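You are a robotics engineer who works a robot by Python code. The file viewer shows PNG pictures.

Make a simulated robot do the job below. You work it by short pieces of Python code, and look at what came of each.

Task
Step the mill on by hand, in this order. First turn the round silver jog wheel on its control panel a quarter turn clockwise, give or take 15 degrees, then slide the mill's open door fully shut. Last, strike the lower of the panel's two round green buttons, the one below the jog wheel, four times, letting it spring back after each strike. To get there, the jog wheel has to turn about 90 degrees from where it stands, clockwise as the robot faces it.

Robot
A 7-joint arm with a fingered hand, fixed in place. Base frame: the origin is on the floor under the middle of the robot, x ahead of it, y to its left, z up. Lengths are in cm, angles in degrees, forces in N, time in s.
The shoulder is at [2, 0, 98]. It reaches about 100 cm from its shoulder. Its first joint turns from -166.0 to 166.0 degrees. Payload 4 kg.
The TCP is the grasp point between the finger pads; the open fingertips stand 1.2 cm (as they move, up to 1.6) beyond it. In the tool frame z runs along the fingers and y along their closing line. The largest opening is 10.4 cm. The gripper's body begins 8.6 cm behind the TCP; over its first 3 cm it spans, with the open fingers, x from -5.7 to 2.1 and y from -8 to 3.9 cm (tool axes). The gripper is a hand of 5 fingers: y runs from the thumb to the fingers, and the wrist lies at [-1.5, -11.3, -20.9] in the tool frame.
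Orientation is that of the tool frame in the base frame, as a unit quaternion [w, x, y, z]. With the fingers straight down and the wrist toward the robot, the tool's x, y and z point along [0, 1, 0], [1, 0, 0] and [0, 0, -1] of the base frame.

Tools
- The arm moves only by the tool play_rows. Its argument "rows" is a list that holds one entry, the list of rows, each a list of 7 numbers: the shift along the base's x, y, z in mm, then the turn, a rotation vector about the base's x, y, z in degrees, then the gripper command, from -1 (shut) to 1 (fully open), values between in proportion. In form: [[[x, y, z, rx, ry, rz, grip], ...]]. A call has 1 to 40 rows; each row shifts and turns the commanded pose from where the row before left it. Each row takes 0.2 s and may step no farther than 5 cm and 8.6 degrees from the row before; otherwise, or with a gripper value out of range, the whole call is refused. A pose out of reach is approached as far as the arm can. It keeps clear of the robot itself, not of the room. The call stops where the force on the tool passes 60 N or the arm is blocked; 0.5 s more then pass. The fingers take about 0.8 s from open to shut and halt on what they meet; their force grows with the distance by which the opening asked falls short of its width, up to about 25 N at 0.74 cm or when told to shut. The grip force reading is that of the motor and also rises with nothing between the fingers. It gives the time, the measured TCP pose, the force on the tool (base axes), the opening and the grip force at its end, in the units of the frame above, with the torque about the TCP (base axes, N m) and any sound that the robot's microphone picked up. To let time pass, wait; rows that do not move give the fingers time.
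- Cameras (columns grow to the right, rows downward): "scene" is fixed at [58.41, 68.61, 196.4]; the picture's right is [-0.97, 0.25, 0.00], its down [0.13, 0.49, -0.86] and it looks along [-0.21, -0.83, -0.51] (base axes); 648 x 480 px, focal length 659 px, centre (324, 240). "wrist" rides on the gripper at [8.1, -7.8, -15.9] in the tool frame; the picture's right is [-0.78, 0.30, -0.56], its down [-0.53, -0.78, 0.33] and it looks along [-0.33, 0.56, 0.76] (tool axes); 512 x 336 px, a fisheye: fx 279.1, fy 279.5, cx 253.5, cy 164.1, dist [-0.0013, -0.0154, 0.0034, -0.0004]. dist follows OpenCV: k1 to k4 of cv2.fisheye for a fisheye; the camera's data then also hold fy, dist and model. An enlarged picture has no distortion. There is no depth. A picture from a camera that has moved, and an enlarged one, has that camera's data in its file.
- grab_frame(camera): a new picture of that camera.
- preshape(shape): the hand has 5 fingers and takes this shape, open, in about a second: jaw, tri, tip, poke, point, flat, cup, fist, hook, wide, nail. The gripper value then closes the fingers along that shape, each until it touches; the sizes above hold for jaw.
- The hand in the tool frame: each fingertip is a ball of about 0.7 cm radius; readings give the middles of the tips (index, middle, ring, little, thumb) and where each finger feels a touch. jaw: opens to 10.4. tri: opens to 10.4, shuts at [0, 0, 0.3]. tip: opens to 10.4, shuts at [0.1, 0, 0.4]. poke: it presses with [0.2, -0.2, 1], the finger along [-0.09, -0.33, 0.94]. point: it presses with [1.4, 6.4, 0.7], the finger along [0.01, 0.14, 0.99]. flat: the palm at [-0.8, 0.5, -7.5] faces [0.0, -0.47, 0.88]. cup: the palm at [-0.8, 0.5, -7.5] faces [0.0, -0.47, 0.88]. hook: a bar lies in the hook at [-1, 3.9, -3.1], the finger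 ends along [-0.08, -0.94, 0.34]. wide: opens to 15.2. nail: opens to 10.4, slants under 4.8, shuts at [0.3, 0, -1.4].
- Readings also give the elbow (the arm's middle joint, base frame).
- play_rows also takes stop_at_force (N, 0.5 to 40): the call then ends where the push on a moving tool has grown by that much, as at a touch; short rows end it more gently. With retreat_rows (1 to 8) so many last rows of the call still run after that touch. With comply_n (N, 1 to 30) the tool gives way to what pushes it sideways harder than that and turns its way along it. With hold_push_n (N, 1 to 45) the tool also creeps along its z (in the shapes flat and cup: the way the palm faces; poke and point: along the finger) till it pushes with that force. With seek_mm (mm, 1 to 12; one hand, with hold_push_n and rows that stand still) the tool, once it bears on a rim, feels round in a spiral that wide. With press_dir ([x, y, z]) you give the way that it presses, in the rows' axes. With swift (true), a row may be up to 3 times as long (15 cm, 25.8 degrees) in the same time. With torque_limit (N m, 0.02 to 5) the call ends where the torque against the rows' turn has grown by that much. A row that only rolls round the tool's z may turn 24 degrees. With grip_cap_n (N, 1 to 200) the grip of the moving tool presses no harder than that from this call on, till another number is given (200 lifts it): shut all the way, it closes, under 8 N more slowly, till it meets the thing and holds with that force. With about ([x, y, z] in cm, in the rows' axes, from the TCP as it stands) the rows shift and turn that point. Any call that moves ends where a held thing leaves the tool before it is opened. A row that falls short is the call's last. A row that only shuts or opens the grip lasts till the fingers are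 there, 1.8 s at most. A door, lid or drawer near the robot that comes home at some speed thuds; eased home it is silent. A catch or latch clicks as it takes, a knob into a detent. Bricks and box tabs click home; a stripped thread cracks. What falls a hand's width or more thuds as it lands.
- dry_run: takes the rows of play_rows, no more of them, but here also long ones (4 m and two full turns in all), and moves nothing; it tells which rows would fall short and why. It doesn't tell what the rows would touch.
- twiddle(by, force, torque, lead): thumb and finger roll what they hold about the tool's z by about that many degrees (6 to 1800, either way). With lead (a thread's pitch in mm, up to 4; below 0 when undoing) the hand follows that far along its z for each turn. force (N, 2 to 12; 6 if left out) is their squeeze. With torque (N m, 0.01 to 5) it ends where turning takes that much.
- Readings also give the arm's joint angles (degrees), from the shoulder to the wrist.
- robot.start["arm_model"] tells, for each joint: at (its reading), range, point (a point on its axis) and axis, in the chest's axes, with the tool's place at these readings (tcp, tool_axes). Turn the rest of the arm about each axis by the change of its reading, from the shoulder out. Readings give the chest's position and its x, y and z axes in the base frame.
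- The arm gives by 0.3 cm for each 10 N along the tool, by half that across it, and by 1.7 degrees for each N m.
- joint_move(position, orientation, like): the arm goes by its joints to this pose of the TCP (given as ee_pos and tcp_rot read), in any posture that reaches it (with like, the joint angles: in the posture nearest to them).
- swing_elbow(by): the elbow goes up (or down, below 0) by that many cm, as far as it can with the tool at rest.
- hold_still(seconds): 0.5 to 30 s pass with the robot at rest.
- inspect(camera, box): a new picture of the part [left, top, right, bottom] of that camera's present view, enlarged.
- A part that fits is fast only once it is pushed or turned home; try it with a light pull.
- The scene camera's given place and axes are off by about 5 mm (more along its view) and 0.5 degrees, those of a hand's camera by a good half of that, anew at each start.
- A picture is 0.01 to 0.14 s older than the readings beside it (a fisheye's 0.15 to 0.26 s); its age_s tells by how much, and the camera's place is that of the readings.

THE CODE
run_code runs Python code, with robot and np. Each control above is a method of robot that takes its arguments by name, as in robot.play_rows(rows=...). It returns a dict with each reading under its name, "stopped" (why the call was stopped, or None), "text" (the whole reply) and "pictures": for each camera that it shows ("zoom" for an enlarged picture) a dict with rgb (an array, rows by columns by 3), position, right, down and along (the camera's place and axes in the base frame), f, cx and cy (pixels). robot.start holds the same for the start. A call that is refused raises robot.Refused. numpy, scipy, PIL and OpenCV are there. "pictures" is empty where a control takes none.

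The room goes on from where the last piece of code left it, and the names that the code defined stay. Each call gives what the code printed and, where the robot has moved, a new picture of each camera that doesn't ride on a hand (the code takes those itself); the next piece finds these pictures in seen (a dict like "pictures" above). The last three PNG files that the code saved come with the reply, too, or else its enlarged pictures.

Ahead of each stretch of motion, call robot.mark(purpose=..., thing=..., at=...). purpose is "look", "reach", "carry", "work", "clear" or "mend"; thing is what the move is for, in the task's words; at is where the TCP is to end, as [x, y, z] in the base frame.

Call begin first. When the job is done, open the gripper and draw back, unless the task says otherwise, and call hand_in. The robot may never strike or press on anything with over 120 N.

Request:
begin()

```text
The code runs in /workdir/runs/start0.
time: 0.0
ee_pos: [31.42, 0.89, 120.62]
tcp_rot: [0.001, 0.707, 0.707, 0.0]
force: [-0.9, 0.0, -0.3]
torque: [0.02, 0.02, 0.0]
opening: 10.35
gripper_force: 0.0
shape: jaw
fingertips: [[0.6, 5.77, 0.28], [-1.1, 5.85, 0.38], [-2.8, 5.89, 0.0], [-4.31, 5.64, -1.88], [0.01, -5.92, 0.12]]
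joint angles: [67.2, -38.6, 26.4, 103.2, 40.1, 81.9, -36.8]
elbow: [-6.97, 21.77, 127.71]
chest position: [0.01, -0.02, 97.99]
chest axes: [[1.0, 0.0, 0.0], [0.0, 1.0, 0.0], [0.0, 0.0, 1.0]]
at 0 s; pictures: scene
```

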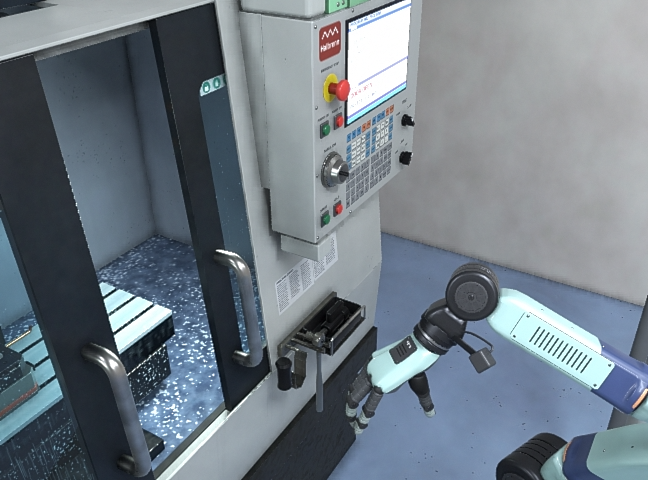

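```python
import json
from PIL import Image
print(robot.start.keys())
print(robot.start['arm_model'])
def save(p,name,scale=1):
    im=Image.fromarray(p['rgb'])
    if scale!=1: im=im.resize((int(im.width*scale),int(im.height*scale)),Image.LANCZOS)
    im.save(name)
def meta(p): return {k:v for k,v in p.items() if k!='rgb'}
S0=robot.start['pictures']['scene']
print(meta(S0))
w=robot.grab_frame(camera='wrist'); print(w['text']); W0=w['pictures']['wrist']; print(meta(W0))
save(W0,'w0.png',2)
z=robot.inspect(camera='scene',box=[290,60,410,240]); Z0=z['pictures']['zoom']; print(meta(Z0),Z0['rgb'].shape)
save(Z0,'z0.png')
save(S0,'s0.png',2)
```

```text
dict_keys(['stopped', 'text', 'time', 'ee_pos', 'tcp_rot', 'force', 'torque', 'opening', 'gripper_force', 'shape', 'fingertips', 'joint angles', 'elbow', 'chest position', 'chest axes', 'pictures', 'arm_model'])
{'at': [67.23, -38.63, 26.4, 103.24, 40.11, 81.94, -36.76], 'range': [[-164.0, 164.0], [-84.0, 118.0], [-147.0, 147.0], [2.0, 152.0], [-164.0, 164.0], [-115.0, 115.0], [-172.0, 172.0]], 'point': [[2.0, 0.0, -19.0], [2.0, 0.0, 0.0], [-0.75, 6.56, 8.91], [-7.18, 21.87, 29.69], [1.55, 14.67, 34.13], [20.1, -0.64, 43.57], [24.32, -0.64, 37.98]], 'axis': [[0.0, 0.0, -1.0], [0.9221, 0.387, 0.0], [-0.2416, 0.5756, 0.7812], [0.6915, 0.6669, -0.2776], [0.718, -0.5924, 0.3654], [0.4778, 0.8013, 0.3601], [0.6018, 0.0, -0.7986]], 'slides': [False, False, False, False, False, False, False], 'tcp': [31.45, 0.86, 22.65], 'tool_axes': [[-0.0001, 1.0, -0.0001], [1.0, 0.0001, 0.0], [0.0, -0.0001, -1.0]]}
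{'position': array([ 58.41,  68.61, 196.4 ]), 'right': array([-0.9689,  0.2473,  0.    ]), 'down': array([ 0.1264,  0.495 , -0.8596]), 'along': array([-0.2126, -0.8329, -0.5109]), 'f': 659.4, 'cx': 324.0, 'cy': 240.0, 'age_s': 0.088}
taken
{'position': array([ 23.66,   8.96, 136.66]), 'right': array([ 0.2967, -0.7753,  0.5575]), 'down': array([-0.7761, -0.5359, -0.3324]), 'along': array([ 0.5565, -0.3341, -0.7607]), 'f': 279.1, 'cx': 253.5, 'cy': 164.1, 'fy': 279.5, 'dist': array([-0.0013, -0.0154,  0.0034, -0.0004]), 'model': 'fisheye', 'age_s': 0.228}
{'position': array([ 58.41,  68.61, 196.4 ]), 'right': array([-0.9689,  0.2473,  0.    ]), 'down': array([ 0.1264,  0.495 , -0.8596]), 'along': array([-0.2126, -0.8329, -0.5109]), 'f': 1758.4, 'cx': 254.7, 'cy': 480.0, 'age_s': 0.088} (480, 648, 3)
at 0 s; pictures: w0.png, z0.png, s0.png
```

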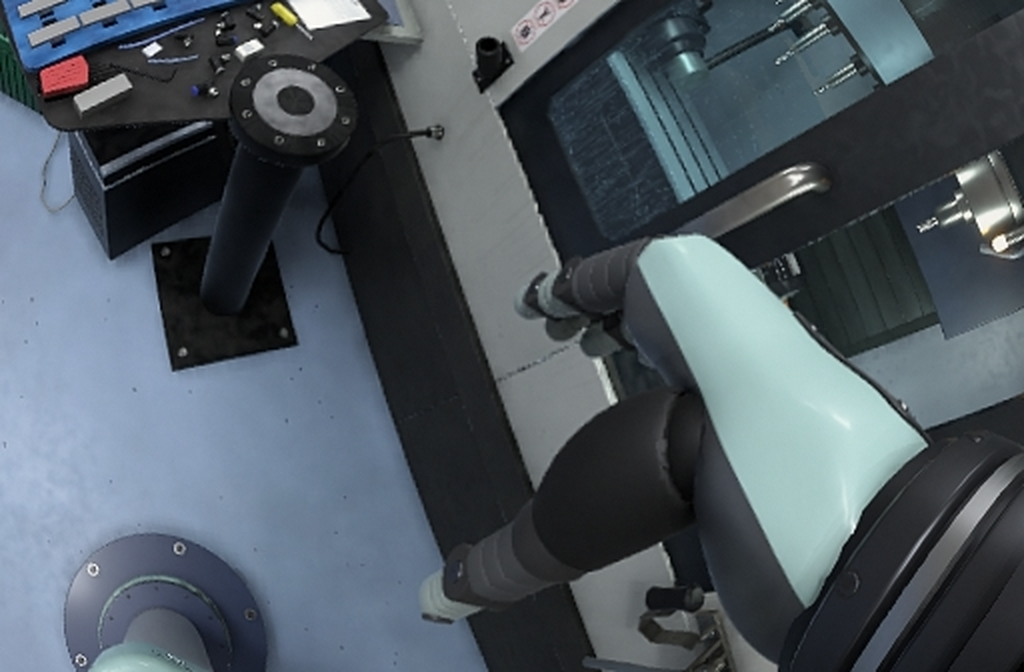

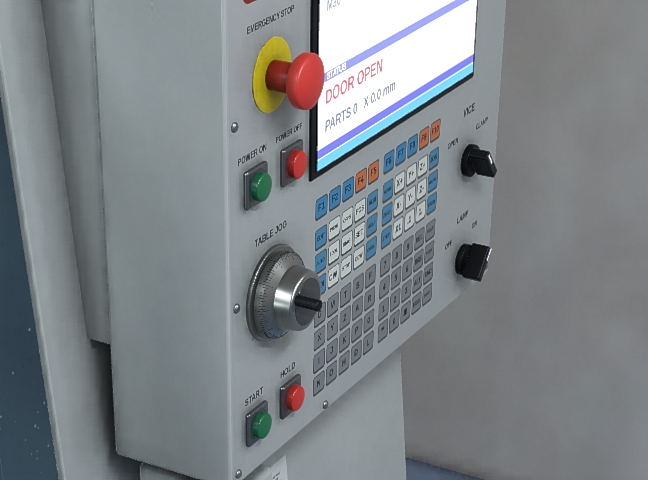

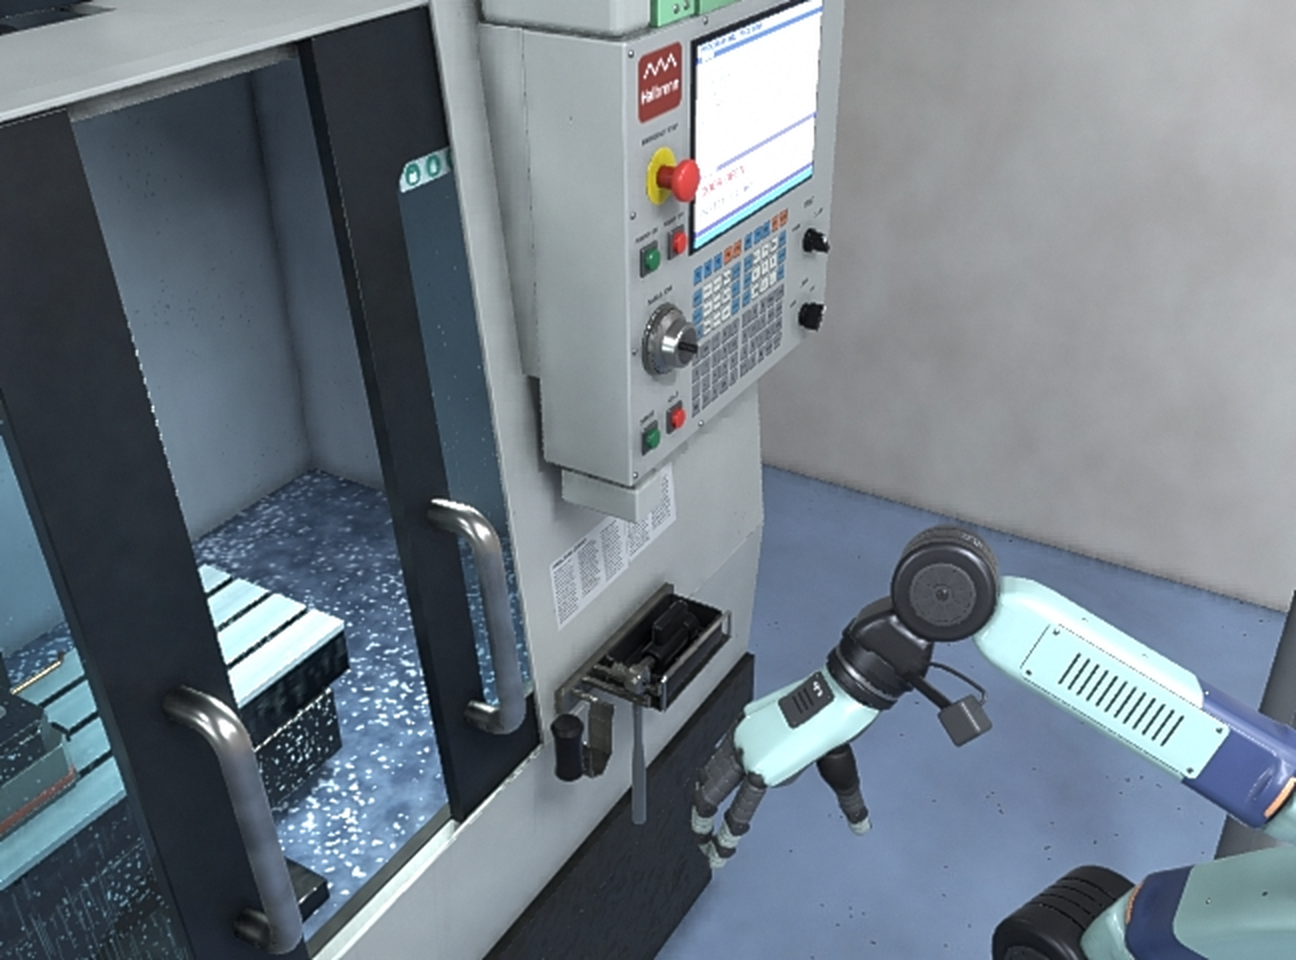

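```python
def zoom(cam,box,name=None):
    z=robot.inspect(camera=cam,box=box)['pictures']['zoom']
    if name: save(z,name)
    return z
Z1=zoom('scene',[305,140,385,200],'z1.png')
Z2=zoom('scene',[170,230,330,420],'z2.png')
Z3=zoom('scene',[0,300,240,480],'z3.png')
for z in (Z1,Z2,Z3): print(meta(z))
```

```text
{'position': array([ 58.41,  68.61, 196.4 ]), 'right': array([-0.9689,  0.2473,  0.    ]), 'down': array([ 0.1264,  0.495 , -0.8596]), 'along': array([-0.2126, -0.8329, -0.5109]), 'f': 5275.2, 'cx': 156.0, 'cy': 800.0, 'age_s': 0.088}
{'position': array([ 58.41,  68.61, 196.4 ]), 'right': array([-0.9689,  0.2473,  0.    ]), 'down': array([ 0.1264,  0.495 , -0.8596]), 'along': array([-0.2126, -0.8329, -0.5109]), 'f': 1665.8, 'cx': 510.9, 'cy': 25.3, 'age_s': 0.088}
{'position': array([ 58.41,  68.61, 196.4 ]), 'right': array([-0.9689,  0.2473,  0.    ]), 'down': array([ 0.1264,  0.495 , -0.8596]), 'along': array([-0.2126, -0.8329, -0.5109]), 'f': 1758.4, 'cx': 864.0, 'cy': -160.0, 'age_s': 0.088}
at 0 s; pictures: z1.png, z2.png, z3.png
```

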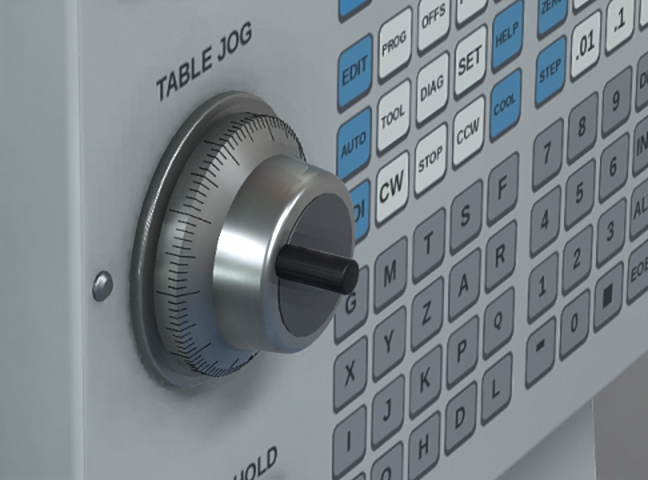

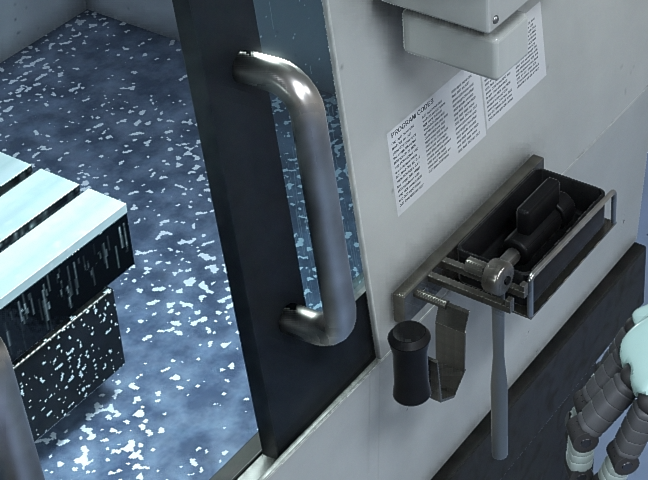

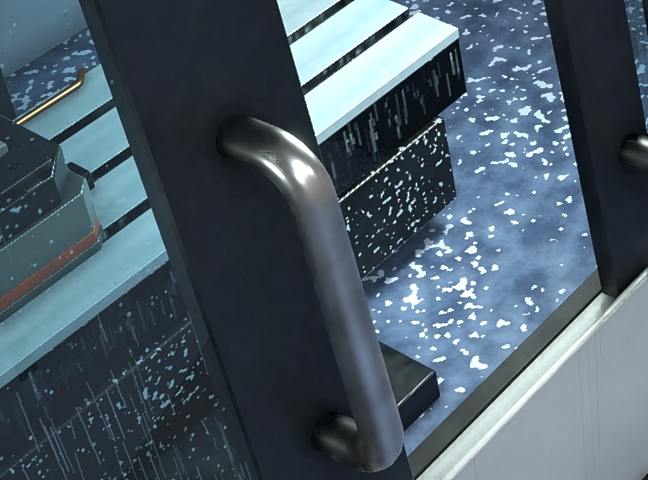

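```python
import cv2
from scipy.spatial.transform import Rotation as Rot
np.set_printoptions(precision=3,suppress=True)
def ray(p,u,v):
    if p.get('model')=='fisheye':
        K=np.array([[p['f'],0,p['cx']],[0,p['fy'],p['cy']],[0,0,1]])
        xd=(u-p['cx'])/p['f']; yd=(v-p['cy'])/p['fy']; rd=np.hypot(xd,yd); k=p['dist']; th=rd
        for _ in range(30): th=rd/(1+k[0]*th**2+k[1]*th**4+k[2]*th**6+k[3]*th**8)
        d=np.array([xd/rd*np.sin(th),yd/rd*np.sin(th),np.cos(th)])
    else:
        d=np.array([(u-p['cx'])/p['f'],(v-p['cy'])/p['f'],1])
    r=d[0]*p['right']+d[1]*p['down']+d[2]*p['along']
    return r/np.linalg.norm(r)
def proj(p,X):
    d=np.asarray(X,float)-p['position']; x,y,z=d@p['right'],d@p['down'],d@p['along']
    if p.get('model')=='fisheye':
        r=np.hypot(x,y); th=np.arctan2(r,z); k=p['dist']; rd=th*(1+k[0]*th**2+k[1]*th**4+k[2]*th**6+k[3]*th**8)
        return np.array([p['cx']+p['f']*rd*x/r,p['cy']+p['fy']*rd*y/r])
    return np.array([p['cx']+p['f']*x/z,p['cy']+p['f']*y/z])
def tri(*obs):
    A=np.zeros((3,3));b=np.zeros(3)
    for p,u,v in obs:
        r=ray(p,u,v);M=np.eye(3)-np.outer(r,r);A+=M;b+=M@p['position']
    X=np.linalg.solve(A,b)
    return X,[round(float(np.linalg.norm(np.cross(X-p['position'],ray(p,u,v)))),2) for p,u,v in obs]
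def hdir(p,a,b):
    n=np.cross(ray(p,*a),ray(p,*b)); d=np.cross(n,[0,0,1]); d/=np.linalg.norm(d)
    if d[1]<0:d=-d
    return d,np.degrees(np.arctan2(d[1],d[0]))
print('screen bottom',hdir(Z0,(310,181),(475,76)))
print('panel bottom',hdir(S0,(634/2,487/2),(826/2,340/2)))
print('panel top',hdir(S0,(628/2,41/2),(745/2,2/2)))
print('panel side bottom',hdir(S0,(546/2,461/2),(632/2,487/2)))
print('sill',hdir(Z3,(420,478),(610,300)))
print('top',hdir(S0,(0,122/2),(432/2,4/2)))
print('skirt',hdir(S0,(486/2,958/2),(748/2,653/2)))
WZ1=zoom('wrist',[320,50,440,140],'wz1.png')
WZ2=zoom('wrist',[280,260,380,336],'wz2.png')
```

```text
screen bottom (array([ 0.711,  0.703, -0.   ]), np.float64(44.70757753348904))
panel bottom (array([ 0.742,  0.67 , -0.   ]), np.float64(42.08977416858204))
panel top (array([ 0.741,  0.672, -0.   ]), np.float64(42.20502386585839))
panel side bottom (array([-0.713,  0.702, -0.   ]), np.float64(135.44203101835186))
sill (array([ 0.741,  0.672, -0.   ]), np.float64(42.20624713779557))
top (array([ 0.707,  0.707, -0.   ]), np.float64(44.978973832255576))
skirt (array([ 0.711,  0.703, -0.   ]), np.float64(44.6767804661906))
at 0 s; pictures: wz1.png, wz2.png
```

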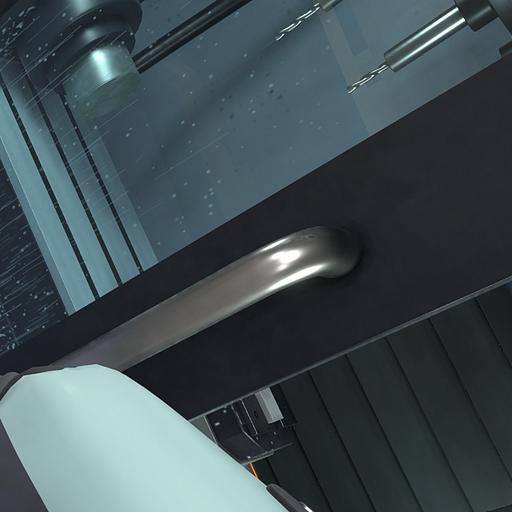

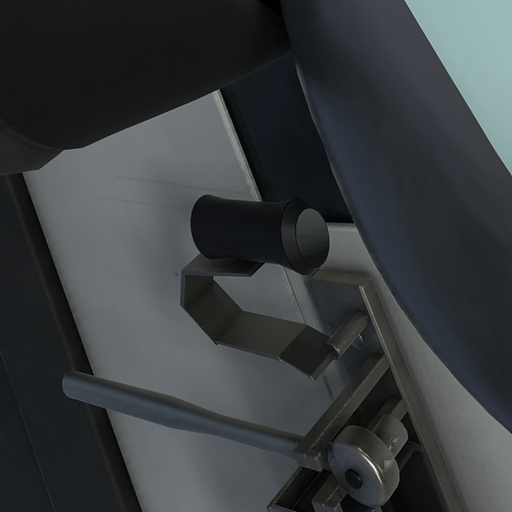

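```python
print('L handle top mount',tri((Z3,240,138),(WZ1,340,250)))
print('knob top',tri((Z2,409,333),(WZ2,312,237)))
print('ratchet tip',tri((Z2,500,457),(WZ2,68,384)))
print('ratchet head',tri((Z2,503,277),(WZ2,354,478)))
print('door frame corner',tri((Z2,378,357),(WZ2,355,223)))
Za=zoom('scene',[290,0,430,130],'za.png')
Zb=zoom('scene',[300,185,380,245],'zb.png')
Zc=zoom('scene',[0,0,260,200],'zc.png')
```

```text
L handle top mount (array([ 75.853, -26.548, 121.407]), [0.26, 0.26])
knob top (array([ 38.433, -47.841,  92.776]), [0.42, 0.42])
ratchet tip (array([ 28.886, -51.353,  71.502]), [0.19, 0.19])
ratchet head (array([ 28.182, -53.316,  92.573]), [0.74, 0.74])
door frame corner (array([ 40.796, -49.65 ,  91.613]), [1.69, 1.69])
at 0 s; pictures: za.png, zb.png, zc.png
```

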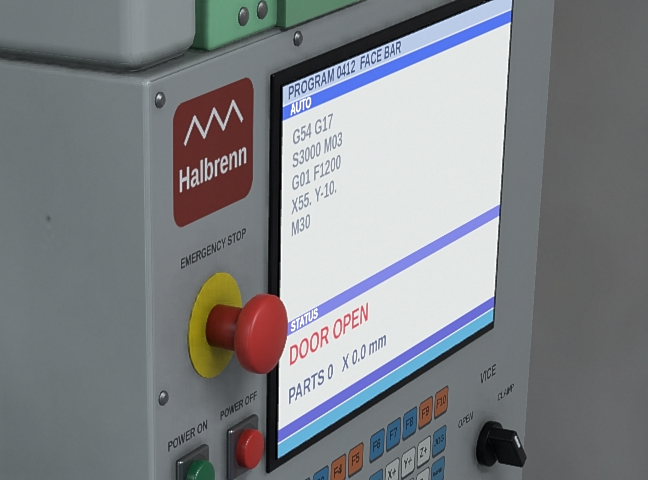

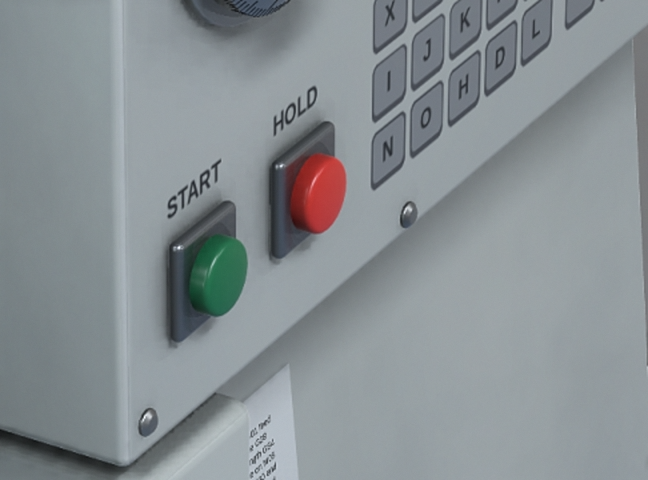

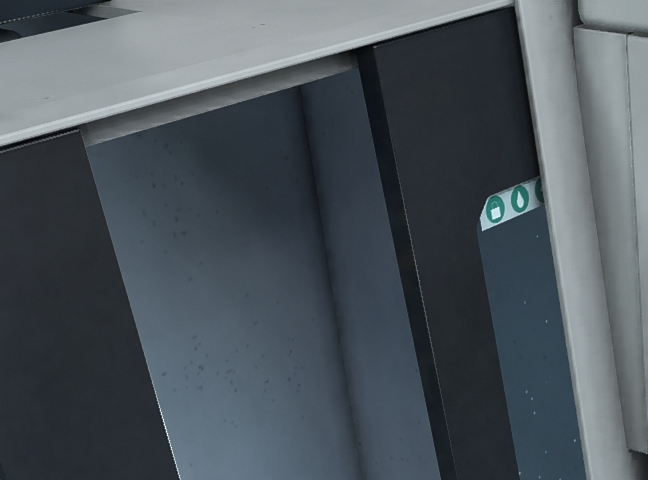

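```python
def setframe(a):
    global U,F,ZZ,M
    a=np.radians(a);U=np.array([np.cos(a),np.sin(a),0]);F=np.array([np.sin(a),-np.cos(a),0]);ZZ=np.array([0,0,1.])
    M=np.array([F,U,ZZ])  # machine coords: (F into machine, U left, z)
setframe(44)
def onF(p,u,v,f):
    r=ray(p,u,v);t=(f-p['position']@F)/(r@F);return M@(p['position']+t*r)
def onU(p,u,v,f):
    r=ray(p,u,v);t=(f-p['position']@U)/(r@U);return M@(p['position']+t*r)
print('cam',M@S0['position'])
for nm,p,u,v in [('L top mount',Z3,240,138),('L bot mount',Z3,335,438),('R top mount',Z2,243,68),('R bot mount',Z2,292,320),('R door edge bottom',Z2,276,457),('L door edge',Z3,413,478),('L door edge top',Zc,80,130),('R door edge top',Zc,374,46),('frame corner',Z2,378,357)]:
    print(nm,onF(p,u,v,72))
for f in (46,50,54,58):
    print(f,'wheel base',onF(Z1,215,240,f),'start',onF(Zb,200,272,f),'corner',onF(Zb,125,465,f),'right corner',onF(S0,413,170,f),'estop',onF(Za,215,325,f))
    c=onF(Zb,125,465,f); print('   back corner',onU(S0,273,230,c[1]))
print(M@np.array(robot.start['ee_pos']))
```

```text
cam [ -8.779  89.677 196.4  ]
L top mount [ 72.     35.883 121.484]
L bot mount [72.    33.879 91.106]
R top mount [ 72.      1.33  122.359]
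R bot mount [72.    -2.027 92.575]
R door edge bottom [72.     2.001 78.325]
L door edge [72.    27.712 80.28 ]
L door edge top [ 72.     33.936 172.347]
R door edge top [ 72.     10.511 172.645]
frame corner [ 72.    -14.873  78.148]
46 wheel base [ 46.     -1.565 147.533] start [ 46.      0.744 138.739] corner [ 46.      3.957 135.292] right corner [ 46.    -37.645 133.433] estop [ 46.     -1.114 162.47 ]
   back corner [ 55.293   3.957 135.213]
50 wheel base [ 50.     -8.227 143.965] start [ 50.     -5.75  134.528] corner [ 50.     -2.302 130.83 ] right corner [ 50.    -46.942 128.835] estop [ 50.     -7.743 159.992]
   back corner [ 59.971  -2.302 130.745]
54 wheel base [ 54.    -14.89  140.396] start [ 54.    -12.244 130.318] corner [ 54.     -8.562 126.367] right corner [ 54.    -56.24  124.238] estop [ 54.    -14.373 157.514]
   back corner [ 64.65   -8.562 126.278]
58 wheel base [ 58.    -21.552 136.828] start [ 58.    -18.738 126.107] corner [ 58.    -14.821 121.905] right corner [ 58.    -65.537 119.64 ] estop [ 58.    -21.003 155.037]
   back corner [ 69.328 -14.821 121.81 ]
[ 21.186  23.22  120.62 ]
at 0 s; pictures: none, as the robot has not moved
```

```python
def plane(p,a,b):
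    n=np.cross(ray(p,*a),ray(p,*b)); n/=np.linalg.norm(n); return n, n@p['position']
n1=np.cross(ray(Z3,413,478),ray(Zc,80,130));n1/=np.linalg.norm(n1);d1=n1@S0['position']
n2,d2=plane(WZ1,(190,420),(511,282))
d=np.cross(n1,n2);d/=np.linalg.norm(d);print('edge dir',M@d)
for z in (80,100,120,170):
    print(M@np.linalg.solve(np.array([n1,n2,[0,0,1]]),[d1,d2,z]))
print('panel left edge',onF(Za,148,80,54),onF(Zb,122,460,54))
print('screen left edge',onF(Za,272,75,54),onF(Za,267,470,54))
print('screen right edge',onF(Za,513,2,54),onF(Za,493,327,54))
print('screws',onF(Za,160,100,54),onF(Za,163,398,54),onF(Z1,102,286,54),onF(Zb,149,421,54),onF(Zb,408,213,54),onF(Za,298,38,54))
```

```text
edge dir [ 0.112 -0.008  0.994]
[67.758 30.535 80.   ]
[ 70.006  30.382 100.   ]
[ 72.254  30.228 120.   ]
[ 77.873  29.843 170.   ]
panel left edge [ 54.     -8.24  170.822] [ 54.    -8.42 126.59]
screen left edge [ 54.    -19.799 168.904] [ 54.    -19.964 147.867]
screen right edge [ 54.    -48.267 167.811] [ 54.    -48.418 148.114]
screws [ 54.     -9.269 169.717] [ 54.     -9.37  155.138] [ 54.     -9.532 141.258] [ 54.     -9.731 127.097] [ 54.    -23.25  127.017] [ 54.    -22.391 170.248]
at 0 s; pictures: none, as the robot has not moved
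```

```python
def q2R(q): return Rot.from_quat([q[1],q[2],q[3],q[0]])
def R2q(R): q=R.as_quat(); return [q[3],q[0],q[1],q[2]]
def B(m): return M.T@np.asarray(m,float)
def Rroll(deg): # tool z into the machine, y up at 0, clockwise positive
    return Rot.from_rotvec(F*np.radians(deg))*Rot.from_matrix(np.array([U,ZZ,F]).T)
cur=robot.start
def pose(r=None):
    r=r or cur
    return np.array(r['ee_pos'],float),q2R(r['tcp_rot'])
def seg(p0,R0,p1,R1,g):
    return list((p1-p0)*10)+list(np.degrees((R1*R0.inv()).as_rotvec()))+[g]
p0,R0=pose()
for r0 in (0,-20,-45,20,45):
    a=B([36,-14.5,140]);b=B([51,-15,140.4]);c=B([40,-15,140.4]);d=B([50,0,108]);e=B([64,0,107]);f=B([64,25,107])
    rows=[seg(p0,R0,a,Rroll(r0),0.4),seg(a,Rroll(r0),b,Rroll(r0),0.4),seg(b,Rroll(r0),b,Rroll(r0+90),0.4),seg(b,Rroll(r0+90),c,Rroll(r0+90),0.4),seg(c,Rroll(r0+90),d,Rroll(90),.4),seg(d,Rroll(90),e,Rroll(90),.4),seg(e,Rroll(90),f,Rroll(90),.4)]
    r=robot.dry_run(rows=[rows]); print(r0,r['text'])
```

```text
0 every row is in reach
fingertips at the last pose, as now bent (base frame): [[58.5, -32.9, 107.6], [58.5, -33.1, 105.9], [58.2, -32.8, 104.2], [57.1, -31.3, 102.7], [66.9, -24.7, 107.0]]
-20 every row is in reach
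fingertips at the last pose, as now bent (base frame): [[58.5, -32.9, 107.6], [58.5, -33.1, 105.9], [58.2, -32.8, 104.2], [57.1, -31.3, 102.7], [66.9, -24.7, 107.0]]
-45 every row is in reach
fingertips at the last pose, as now bent (base frame): [[58.5, -32.9, 107.6], [58.5, -33.1, 105.9], [58.2, -32.8, 104.2], [57.1, -31.3, 102.7], [66.9, -24.7, 107.0]]
20 every row is in reach
fingertips at the last pose, as now bent (base frame): [[58.5, -32.9, 107.6], [58.5, -33.1, 105.9], [58.2, -32.8, 104.2], [57.1, -31.3, 102.7], [66.9, -24.7, 107.0]]
45 every row is in reach
fingertips at the last pose, as now bent (base frame): [[58.5, -32.9, 107.6], [58.5, -33.1, 105.9], [58.2, -32.8, 104.2], [57.1, -31.3, 102.7], [66.9, -24.7, 107.0]]
at 0 s; pictures: scene
```

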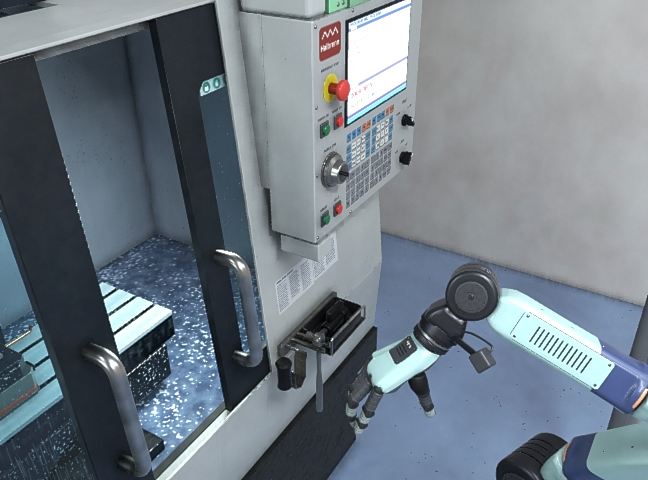

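```python
am=robot.start['arm_model'];q0=np.array(am['at']);PT=np.array(am['point'])+[0,0,98];AX=np.array(am['axis']);RNG=np.array(am['range'])
TCP0=np.array(am['tcp'])+[0,0,98];RT0=np.array(am['tool_axes']).T
def fk(q):
    R=np.eye(3);t=np.zeros(3);pts=[];axs=[]
    for i in range(7):
        p=R@PT[i]+t;a=R@AX[i];a/=np.linalg.norm(a);pts.append(p);axs.append(a)
        Ri=Rot.from_rotvec(a*np.radians(q[i]-q0[i])).as_matrix()
        R=Ri@R;t=Ri@(t-p)+p
    return R@TCP0+t,Rot.from_matrix(R@RT0),np.array(pts),np.array(axs)
def ik(q,p,R,n=30,w=0.02):
    q=q.copy()
    for _ in range(n):
        pc,Rc,pts,axs=fk(q)
        J=np.vstack([np.cross(axs,pc-pts).T/30,axs.T]);e=np.r_[(p-pc)/30,(R*Rc.inv()).as_rotvec()]
        Jp=np.linalg.pinv(J);mid=RNG.mean(1);half=(RNG[:,1]-RNG[:,0])/2
        g=-((q-mid)/half)**3*w
        q+=np.degrees(Jp@e+(np.eye(7)-Jp@J)@g)
    return q
from scipy.spatial.transform import Slerp
def sim(q,way):
    p,R=fk(q)[:2]
    for p1,R1 in way:
        sl=Slerp([0,1],Rot.concatenate([R,R1]))
        for s in np.linspace(0,1,11)[1:]: q=ik(q,p+(p1-p)*s,sl(s),4)
        p,R=p1,R1;pts=fk(q)[2]
        print(q.round(0),'elbow',(M@pts[3]).round(0),'wrist',(M@pts[5]).round(0))
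for r0 in (0,-30):
    print(r0);sim(q0,[(a,Rroll(r0)),(b,Rroll(r0)),(b,Rroll(r0+90)),(c,Rroll(r0+90)),(d,Rroll(90)),(e,Rroll(90)),(f,Rroll(90))])
```

```text
0
[  30.  -39.  -39.  120.  136.   39. -153.] elbow [-21.  -5. 128.] wrist [ 15. -16. 129.]
[  31.   -8.  -42.  106.  148.   53. -147.] elbow [ -3.   0. 136.] wrist [ 30. -16. 129.]
[  38.  -14.  -14.   97.  276.   32. -191.] elbow [ -8.   0. 135.] wrist [ 30.  -4. 139.]
[  -3.  -40.  -27.  108.  263.   60. -201.] elbow [-15. -17. 127.] wrist [ 19.  -4. 139.]
[ -23.   12.  -53.  132.  245.   61. -121.] elbow [  4.   9. 135.] wrist [ 29.  11. 107.]
[  -2.   32.  -43.  110.  246.   48. -118.] elbow [ 15.  16. 130.] wrist [ 43.  11. 106.]
[   4.   38.   -3.   88.  264.   78. -143.] elbow [ 19.  17. 128.] wrist [ 43.  36. 106.]
-30
[   2.  -56.  -48.  112.   89.   24. -155.] elbow [-21. -21. 119.] wrist [ 15. -21. 131.]
[ -22.  -39.  -70.   98.  107.   33. -172.] elbow [ -8. -21. 127.] wrist [ 30. -22. 131.]
[  14.  -17.  -35.  105.  227.   36. -176.] elbow [ -8.  -4. 134.] wrist [ 30.  -6. 133.]
[  47.  -31.  -12.  116.  230.   25. -175.] elbow [-18.   2. 131.] wrist [ 19.  -6. 133.]
[  44.    8.   18.  133.  243.   72. -126.] elbow [  7.   2. 136.] wrist [ 29.  11. 107.]
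[  49.   26.   20.  110.  236.   69. -132.] elbow [ 18.   1. 132.] wrist [ 43.  11. 106.]
[  37.   48.   47.   88.  238.  101. -151.] elbow [ 29.   6. 124.] wrist [ 43.  36. 106.]
at 0 s; pictures: none, as the robot has not moved
```

```python
print(r.keys())
from scipy.optimize import least_squares
def ik_lim(q,p,R,n=6,w=0.03):
    q=q.copy();mid=RNG.mean(1);half=(RNG[:,1]-RNG[:,0])/2
    for _ in range(n):
        pc,Rc,pts,axs=fk(q)
        J=np.vstack([np.cross(axs,pc-pts).T/30,axs.T]);e=np.r_[(p-pc)/30,(R*Rc.inv()).as_rotvec()]
        x=(q-mid)/half
        Wi=np.diag(np.clip(1-x**6,0.02,1))
        Jp=Wi@J.T@np.linalg.inv(J@Wi@J.T+1e-4*np.eye(6))
        q+=np.degrees(Jp@e+(np.eye(7)-Jp@J)@(-x**5*w))
        q=np.clip(q,RNG[:,0],RNG[:,1])
    pc,Rc,_,_=fk(q)
    return q,np.linalg.norm(p-pc)+np.degrees((R*Rc.inv()).magnitude())
def sim(q,way,verbose=True):
    p,R=fk(q)[:2];tot=0
    for p1,R1 in way:
        sl=Slerp([0,1],Rot.concatenate([R,R1]));em=0;tr=np.zeros(7)
        for s in np.linspace(0,1,21)[1:]:
            qn,er=ik_lim(q,p+(p1-p)*s,sl(s),3);em=max(em,er);tr+=abs(qn-q);q=qn
        p,R=p1,R1;pts=fk(q)[2];tot+=tr.sum()
        if verbose: print(q.round(0),'elbow',(M@pts[3]).round(0),'wrist',(M@pts[5]).round(0),'err %.1f travel %d'%(em,tr.sum()))
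    print('total',tot);return q
for r0 in (-135,-90,-45,0,45,90):
    print(r0);sim(q0,[(a,Rroll(r0)),(b,Rroll(r0)),(b,Rroll(r0+90)),(c,Rroll(r0+90)),(d,Rroll(90)),(e,Rroll(90)),(f,Rroll(90))])
```

```text
dict_keys(['stopped', 'text', 'every row is in reach', 'fingertips at the last pose, as now bent (base frame)', 'pictures'])
-135
[   1.  -39.  -44.   81.    6.   70. -162.] elbow [-16. -15. 128.] wrist [ 15. -21. 149.] err 0.0 travel 341
[ -42.  -43.  -57.   67.  -25.   67. -148.] elbow [  1. -25. 126.] wrist [ 30. -22. 149.] err 0.0 travel 124
[ -40.  -66.  -53.   93.    2.   12. -107.] elbow [ -1. -33. 114.] wrist [ 30. -24. 133.] err 0.0 travel 179
[ -23.  -68.  -44.  103.    7.   15. -102.] elbow [-11. -31. 112.] wrist [ 19. -24. 133.] err 0.0 travel 51
[ -82.  -54.  -87.  132.   38. -111.   23.] elbow [ 20. -23. 120.] wrist [ 29.  11. 106.] err 0.1 travel 492
[ -96.  -48. -110.  110.   38.  -91.   28.] elbow [ 24. -16. 123.] wrist [ 43.  11. 105.] err 0.0 travel 107
[-138.  -54. -122.   88.   49. -107.   24.] elbow [ 32.   3. 121.] wrist [ 43.  36. 105.] err 0.0 travel 111
total 1407.147148427483
-90
[   4.  -43.  -51.   91.   37.   57. -150.] elbow [-18. -16. 126.] wrist [ 15. -26. 141.] err 0.0 travel 313
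[ -32.  -45.  -65.   77.   17.   46. -142.] elbow [ -4. -25. 125.] wrist [ 30. -26. 142.] err 0.0 travel 106
[ -53.  -79.  -44.  106.   19.  -31. -105.] elbow [  7. -35. 105.] wrist [ 30. -16. 129.] err 0.0 travel 247
[-24. -70. -42. 117.  17. -25. -77.] elbow [-11. -32. 111.] wrist [ 19. -16. 129.] err 0.0 travel 90
[ -82.  -52.  -88.  132.   40. -110.   24.] elbow [ 20. -22. 121.] wrist [ 29.  11. 106.] err 0.0 travel 365
[ -96.  -48. -110.  110.   39.  -91.   28.] elbow [ 24. -16. 124.] wrist [ 43.  11. 105.] err 0.0 travel 103
[-138.  -54. -122.   88.   49. -107.   24.] elbow [ 32.   3. 121.] wrist [ 43.  36. 105.] err 0.0 travel 111
total 1337.4041411926503
-45
[   5.  -51.  -50.  107.   71.   35. -147.] elbow [-21. -18. 122.] wrist [ 15. -24. 133.] err 0.0 travel 355
[ -33.  -56.  -61.   93.   53.   18. -148.] elbow [ -5. -29. 119.] wrist [ 30. -24. 133.] err 0.0 travel 109
[-58. -70. -45. 107.  22. -68. -65.] elbow [ 10. -33. 111.] wrist [ 30.  -8. 131.] err 0.0 travel 313
[-32. -63. -35. 118.  38. -64. -56.] elbow [ -6. -32. 115.] wrist [ 19.  -8. 131.] err 0.0 travel 82
[ -82.  -41.  -92.  132.   47. -102.   33.] elbow [ 17. -18. 127.] wrist [ 29.  11. 106.] err 0.0 travel 287
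[ -97.  -46. -112.  110.   40.  -90.   30.] elbow [ 23. -15. 124.] wrist [ 43.  11. 105.] err 0.0 travel 91
[-138.  -53. -122.   88.   49. -107.   25.] elbow [ 32.   3. 121.] wrist [ 43.  36. 105.] err 0.0 travel 111
total 1352.3806767911335
0
[  39.  -34.  -35.  120.  134.   44. -145.] elbow [-20.  -1. 129.] wrist [ 15. -16. 129.] err 0.0 travel 424
[  48.   -6.  -28.  106.  149.   54. -144.] elbow [ -3.   2. 136.] wrist [ 30. -16. 129.] err 0.0 travel 86
[114. -20.  41.  97. 140. -13. -38.] elbow [ -3.  13. 134.] wrist [ 30.  -4. 139.] err 8.8 travel 546
[ 72. -30.   5. 108. 129. -20. -38.] elbow [-16.  10. 131.] wrist [ 19.  -4. 139.] err 0.0 travel 118
[139. -81.  76. 132. 143.  10.  21.] elbow [  3.  39. 104.] wrist [ 29.  11. 106.] err 0.0 travel 354
[157. -81.  84. 110. 143.   5.  26.] elbow [ 15.  37. 104.] wrist [ 43.  11. 105.] err 0.0 travel 65
[145. -61. 111.  88. 130. -43.  25.] elbow [  7.  34. 116.] wrist [ 43.  36. 105.] err 0.0 travel 159
total 1755.9821641770814
45
[ 98. -36.   9. 122. 152.  27. -91.] elbow [-12.  19. 129.] wrist [ 15.  -8. 131.] err 0.0 travel 390
[156. -39.  56. 107. 160.  34. -68.] elbow [ 10.  24. 128.] wrist [ 30.  -8. 131.] err 0.0 travel 166
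[ 53. -10.  -6.  82. 160. -46. -31.] elbow [ -5.   2. 135.] wrist [ 30.  -6. 147.] err 0.0 travel 376
[ 19. -29. -22.  92. 136. -58. -20.] elbow [-15.  -7. 131.] wrist [ 19.  -6. 147.] err 0.0 travel 129
[ 31.   8.   5. 132.  63. -70.  55.] elbow [  6.   3. 136.] wrist [ 29.  11. 106.] err 0.0 travel 314
[ 34.  25.   2. 110.  59. -64.  52.] elbow [ 17.   5. 132.] wrist [ 43.  11. 105.] err 0.0 travel 58
[ 12.  39.   9.  88.  78. -83.  36.] elbow [ 21.  15. 128.] wrist [ 43.  36. 105.] err 0.0 travel 119
total 1555.1254755244827
90
[122. -43.  20. 111.  60.  27.  47.] elbow [ -5.  27. 126.] wrist [ 15.  -3. 138.] err 0.0 travel 325
[139. -31.  50.  97.  46.  14.  69.] elbow [  3.  21. 130.] wrist [ 30.  -4. 139.] err 0.0 travel 122
[136.  -6.  54.  69.  34.  70. 147.] elbow [  1.   6. 136.] wrist [ 30. -13. 152.] err 0.0 travel 224
[120. -18.  20.  79.  46.  81. 135.] elbow [ -2.  13. 134.] wrist [ 19. -13. 152.] err 0.0 travel 108
[136. -66.  82. 133.  43. -11. 114.] elbow [  1.  36. 113.] wrist [ 29.  11. 106.] err 0.0 travel 323
[156. -69.  92. 110.  61.  -9. 100.] elbow [ 14.  35. 111.] wrist [ 43.  11. 105.] err 0.0 travel 92
[142. -84.  85.  88.   1.  33. 171.] elbow [  5.  39. 102.] wrist [ 43.  36. 106.] err 0.0 travel 257
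total 1454.3194140348987
at 0 s; pictures: none, as the robot has not moved
```

```python
from scipy.interpolate import CubicSpline
def mkrows(p0,R0,way,g0,g1,vmax=3.5,wmax=7.5,ramp=0.25,nmin=3):
    """way: list of (p,R); smooth path through them, eased at both ends"""
    P=np.array([p0]+[w[0] for w in way]);Rs=Rot.concatenate([R0]+[w[1] for w in way])
    L=[max(np.linalg.norm(P[i+1]-P[i])/vmax,np.degrees((Rs[i+1]*Rs[i].inv()).magnitude())/wmax,1e-3) for i in range(len(way))]
    T=np.r_[0,np.cumsum(L)]
    cs=CubicSpline(T,P,bc_type='natural');sl=Slerp(T,Rs)
    n=max(nmin,int(np.ceil(T[-1]/(1-ramp))))
    while True:
        t=(np.arange(n)+.5)/n;v=np.minimum(1,np.minimum(t,1-t)/ramp) if ramp>0 else np.ones(n)
        s=np.r_[0,np.cumsum(v)];s=np.clip(s/s[-1]*T[-1],0,T[-1])
        ps=cs(s);rs=sl(s)
        rows=[seg(ps[i],rs[i],ps[i+1],rs[i+1],float(g0+(g1-g0)*(i+1)/n)) for i in range(n)]
        A=np.array(rows)
        if np.linalg.norm(A[:,:3],axis=1).max()<49 and np.linalg.norm(A[:,3:6],axis=1).max()<8.5: break
        n+=1
    return [[float(x) for x in r] for r in rows]
def show(r):
    global cur
    cur=r;p,R=pose(r)
    print('stopped:',r['stopped'],'| t',r['time'],'| mach',M@p,'| F(mach)',M@np.array(r['force']),'| T',M@np.array(r['torque']),'| open',r['opening'],'grip',r['gripper_force'])
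    print(r['text'])
def play(rows,**k):
    r=robot.play_rows(rows=[rows],**k);show(r);return r
def gv(op): return -1+2*op/10.4
pre=B([37,-13.5,141])
rows=mkrows(*pose(),[(pre,Rroll(90))],1,gv(7.6))
print(len(rows),robot.dry_run(rows=[rows])['text'])
b=B([51,-15,140.4])
print(robot.dry_run(rows=[rows+[seg(pre,Rroll(90),b,Rroll(90),0),seg(b,Rroll(90),b,Rroll(180),0)]])['text'])
robot.mark(purpose='reach',thing='jog wheel',at=[float(x) for x in b])
show(robot.preshape(shape='tri'))
play(rows)
W1=robot.grab_frame(camera='wrist')['pictures']['wrist'];save(W1,'w1.png',2)
```

```text
27 every row is in reach
fingertips at the last pose, as now bent (base frame): [[12.1, -40.2, 141.7], [12.1, -40.4, 140.0], [11.8, -40.1, 138.3], [10.6, -38.6, 136.8], [20.4, -32.0, 141.1]]
every row is in reach
fingertips at the last pose, as now bent (base frame): [[24.5, -47.7, 134.7], [25.8, -46.6, 134.6], [26.7, -45.1, 134.6], [26.5, -42.7, 134.8], [24.8, -47.2, 146.4]]
stopped: None | t 0.9 | mach [ 21.186  23.22  120.62 ] | F(mach) [ 0.858 -0.551 -0.4  ] | T [ 0.    0.   -0.03] | open 10.2 grip 0.1
time: 0.9
ee_pos: [31.42, 0.89, 120.62]
tcp_rot: [0.001, 0.707, 0.707, 0.0]
force: [0.2, -1.0, -0.4]
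torque: [0.0, 0.0, -0.03]
opening: 10.2
gripper_force: 0.1
shape: tri
fingertips: [[0.75, 5.76, 0.31], [-0.9, 5.91, 0.42], [-2.52, -0.6, -5.27], [-3.67, -0.87, -5.52], [0.01, -5.92, 0.12]]
joint angles: [67.2, -38.6, 26.4, 103.2, 40.1, 81.9, -36.7]
elbow: [-6.97, 21.77, 127.71]
chest position: [0.01, -0.02, 97.99]
chest axes: [[1.0, 0.0, 0.0], [0.0, 1.0, 0.0], [0.0, 0.0, 1.0]]
stopped: None | t 6.8 | mach [ 37.046 -13.505 141.09 ] | F(mach) [-0.99  -0.017 -1.4  ] | T [-0.014  0.014 -0.02 ] | open 7.62 grip 0.1
time: 6.8
ee_pos: [16.02, -36.03, 141.09]
tcp_rot: [0.275, 0.653, -0.273, 0.65]
force: [-0.7, 0.7, -1.4]
torque: [0.0, 0.02, -0.02]
opening: 7.62
gripper_force: 0.1
shape: tri
fingertips: [[0.85, 4.48, 0.35], [-0.87, 4.57, 0.42], [-2.48, -0.66, -5.49], [-3.58, -0.81, -6.26], [0.01, -4.67, 0.27]]
joint angles: [126.3, -43.9, 22.6, 108.9, 62.1, 29.8, 48.4]
elbow: [17.44, 21.2, 125.46]
joints allow a turn about the tool's z of: [150.0, -10.0]
chest position: [0.01, -0.02, 97.99]
chest axes: [[1.0, 0.0, 0.0], [0.0, 1.0, 0.0], [0.0, 0.0, 1.0]]
at 7 s; pictures: scene, w1.png
```

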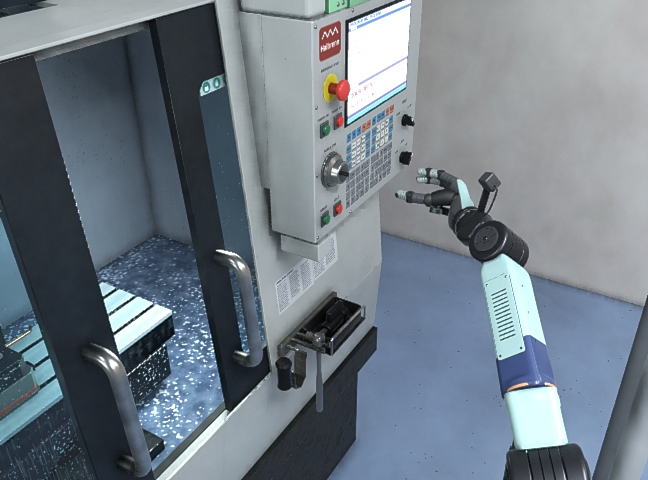

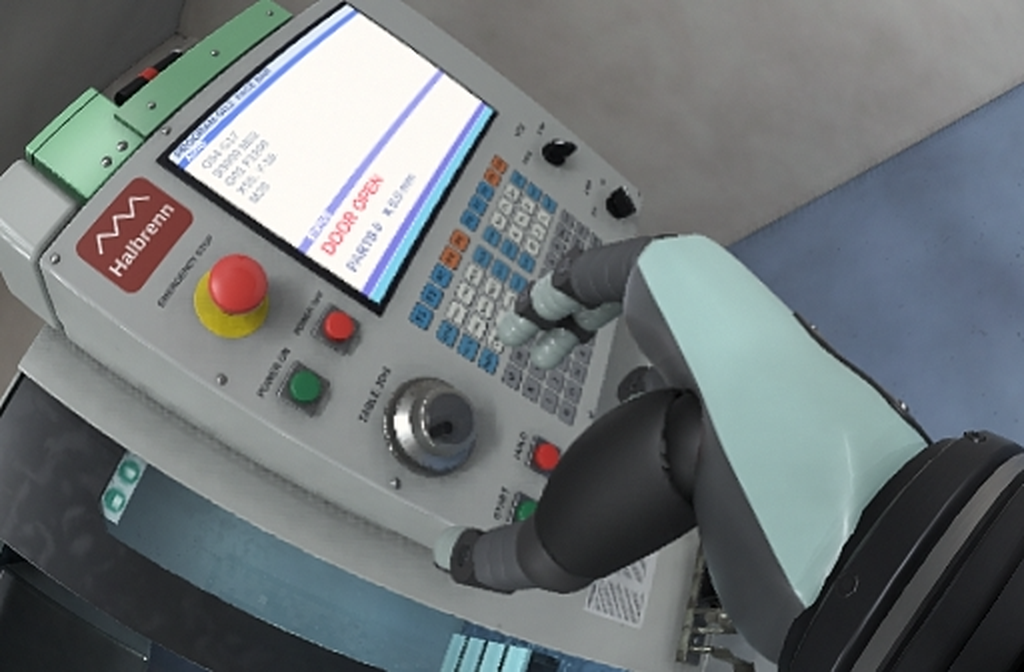

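```python
WA=zoom('wrist',[180,180,250,250],'wa.png')
WB=zoom('wrist',[100,130,300,280],'wb.png')
WC=zoom('wrist',[10,0,270,200],'wc.png')
for z in (WA,WB,WC): print(meta(z),z['rgb'].shape)
```

```text
{'position': array([ 10.46, -19.18, 149.13]), 'right': array([-0.604,  0.19 , -0.774]), 'down': array([ 0.786,  0.306, -0.538]), 'along': array([ 0.135, -0.933, -0.334]), 'f': 1906.6, 'cx': 533.7, 'cy': -108.7, 'age_s': 0.231} (512, 512, 3)
{'position': array([ 10.46, -19.18, 149.13]), 'right': array([-0.604,  0.19 , -0.774]), 'down': array([ 0.786,  0.306, -0.538]), 'along': array([ 0.135, -0.933, -0.334]), 'f': 609.9, 'cx': 402.8, 'cy': 145.6, 'age_s': 0.231} (512, 512, 3)
{'position': array([ 10.46, -19.18, 149.13]), 'right': array([-0.604,  0.19 , -0.774]), 'down': array([ 0.786,  0.306, -0.538]), 'along': array([ 0.135, -0.933, -0.334]), 'f': 323.4, 'cx': 490.1, 'cy': 391.7, 'age_s': 0.231} (512, 512, 3)
at 7 s; pictures: wa.png, wb.png, wc.png
```

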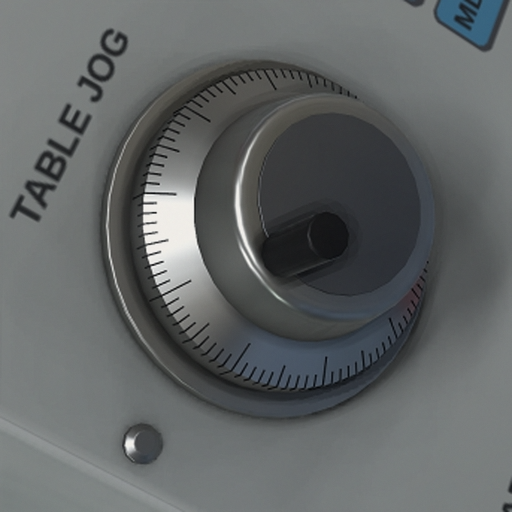

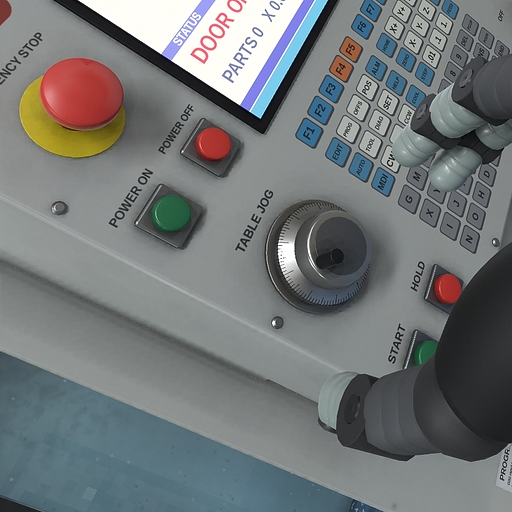

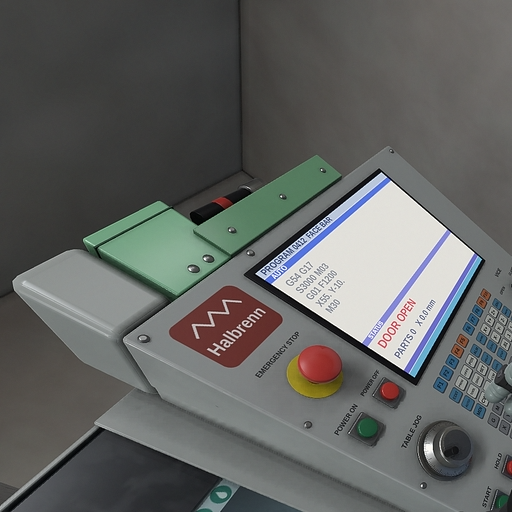

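```python
pairs={
'screw mid':[(Z1,102,286),(WA,143,443)],
'screw up':[(Za,163,398),(WB,59,208)],
'screw top':[(Za,160,100),(WC,144,339)],
'screw top2':[(Za,298,38),(WC,250,253)],
'screw bot2':[(Zb,408,213),(WB,496,242)],
'screen BL':[(Za,278,459),(WB,259,118)],
'screen TL':[(Za,283,88),(WC,256,271)],
'screen BR':[(Za,492,320),(WC,481,261)],
'keyN':[(Zb,388,150),(WB,469,239)],
'keyF1':[(Z0,321,208),(WB,310,134)],
'pin tip':[(Z1,350,277),(WA,328,235)],
'cap centre':[(Z1,316,265),(WA,340,204)],
'hold top':[(Zb,324,195),(WB,449,289)],
'poweron top':[(Z0,263,186),(WB,172,213)],
'poweroff top':[(Z0,298,163),(WB,214,143)],
'start top':[(Zb,225,277),(WB,428,356)],
}
TP={}
for k,v in pairs.items():
    X,e=tri(*v);TP[k]=X;print(k,M@X,e)
P=np.array([TP[k] for k in ['screw mid','screw up','screw top','screw top2','screw bot2','screen BL','screen TL','screen BR','keyN','keyF1']])
c=P.mean(0);n=np.linalg.svd(P-c)[2][2];print(M@n)
```

```text
screw mid [ 58.121 -16.02  137.06 ] [0.53, 0.53]
screw up [ 58.796 -16.394 151.413] [0.75, 0.75]
screw top [ 59.349 -16.681 166.992] [0.83, 0.83]
screw top2 [ 59.693 -31.144 167.523] [0.91, 0.91]
screw bot2 [ 57.236 -29.251 122.981] [0.34, 0.34]
screen BL [ 58.065 -27.816 144.432] [0.73, 0.73]
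screen TL [ 59.24  -29.109 165.388] [0.72, 0.72]
screen BR [ 59.216 -57.627 144.318] [1.21, 1.21]
keyN [ 57.374 -28.188 125.469] [0.36, 0.36]
keyF1 [ 58.35  -29.143 140.708] [0.76, 0.76]
pin tip [ 52.655 -19.481 137.264] [0.55, 0.55]
cap centre [ 54.559 -21.    136.536] [0.56, 0.56]
hold top [ 56.589 -23.209 126.481] [0.36, 0.36]
poweron top [ 57.711 -18.857 146.173] [0.75, 0.75]
poweroff top [ 57.919 -24.368 146.209] [0.8, 0.8]
start top [ 56.785 -18.169 126.332] [0.22, 0.22]
[ 0.999  0.019 -0.05 ]
at 7 s; pictures: none, as the robot has not moved
```

```python
R1=cur
ZH=zoom('scene',[385,155,465,215])
WH=zoom('wrist',[235,130,305,200])
WT=zoom('wrist',[200,245,260,305])
from PIL import ImageDraw
def tipsB(r):
    p,R=pose(r);return p+R.apply(np.array(r['fingertips']))
def overlay(p,pts,name,scale=1,rad=None):
    im=Image.fromarray(p['rgb']).resize((int(p['rgb'].shape[1]*scale),int(p['rgb'].shape[0]*scale)),Image.LANCZOS);d=ImageDraw.Draw(im)
    for X in pts:
        u,v=(proj(p,X)+0.0)*scale
        d.ellipse([u-1.5,v-1.5,u+1.5,v+1.5],fill=(255,0,0))
        if rad:
            rr=rad*p['f']/((X-p['position'])@p['along'])*scale;d.ellipse([u-rr,v-rr,u+rr,v+rr],outline=(255,255,0))
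    im.save(name)
T=tipsB(R1)[[0,1,4]]
overlay(ZH,T,'a.png',1.5,0.7);overlay(WH,T,'b.png',1.5,0.7);overlay(WT,T,'c.png',1.5,0.7)
for p in (ZH,WH,WT): print([proj(p,X)*1.5 for X in T])
```

```text
[array([343.228, 249.731]), array([334.759, 343.022]), array([ 93.062, 521.255])]
[array([229.805, 336.662]), array([399.38, 449.71]), array([-107.847, 1613.932])]
[array([ 671.705, -883.438]), array([ 841.28, -770.39]), array([334.053, 393.832])]
at 7 s; pictures: a.png, b.png, c.png
```

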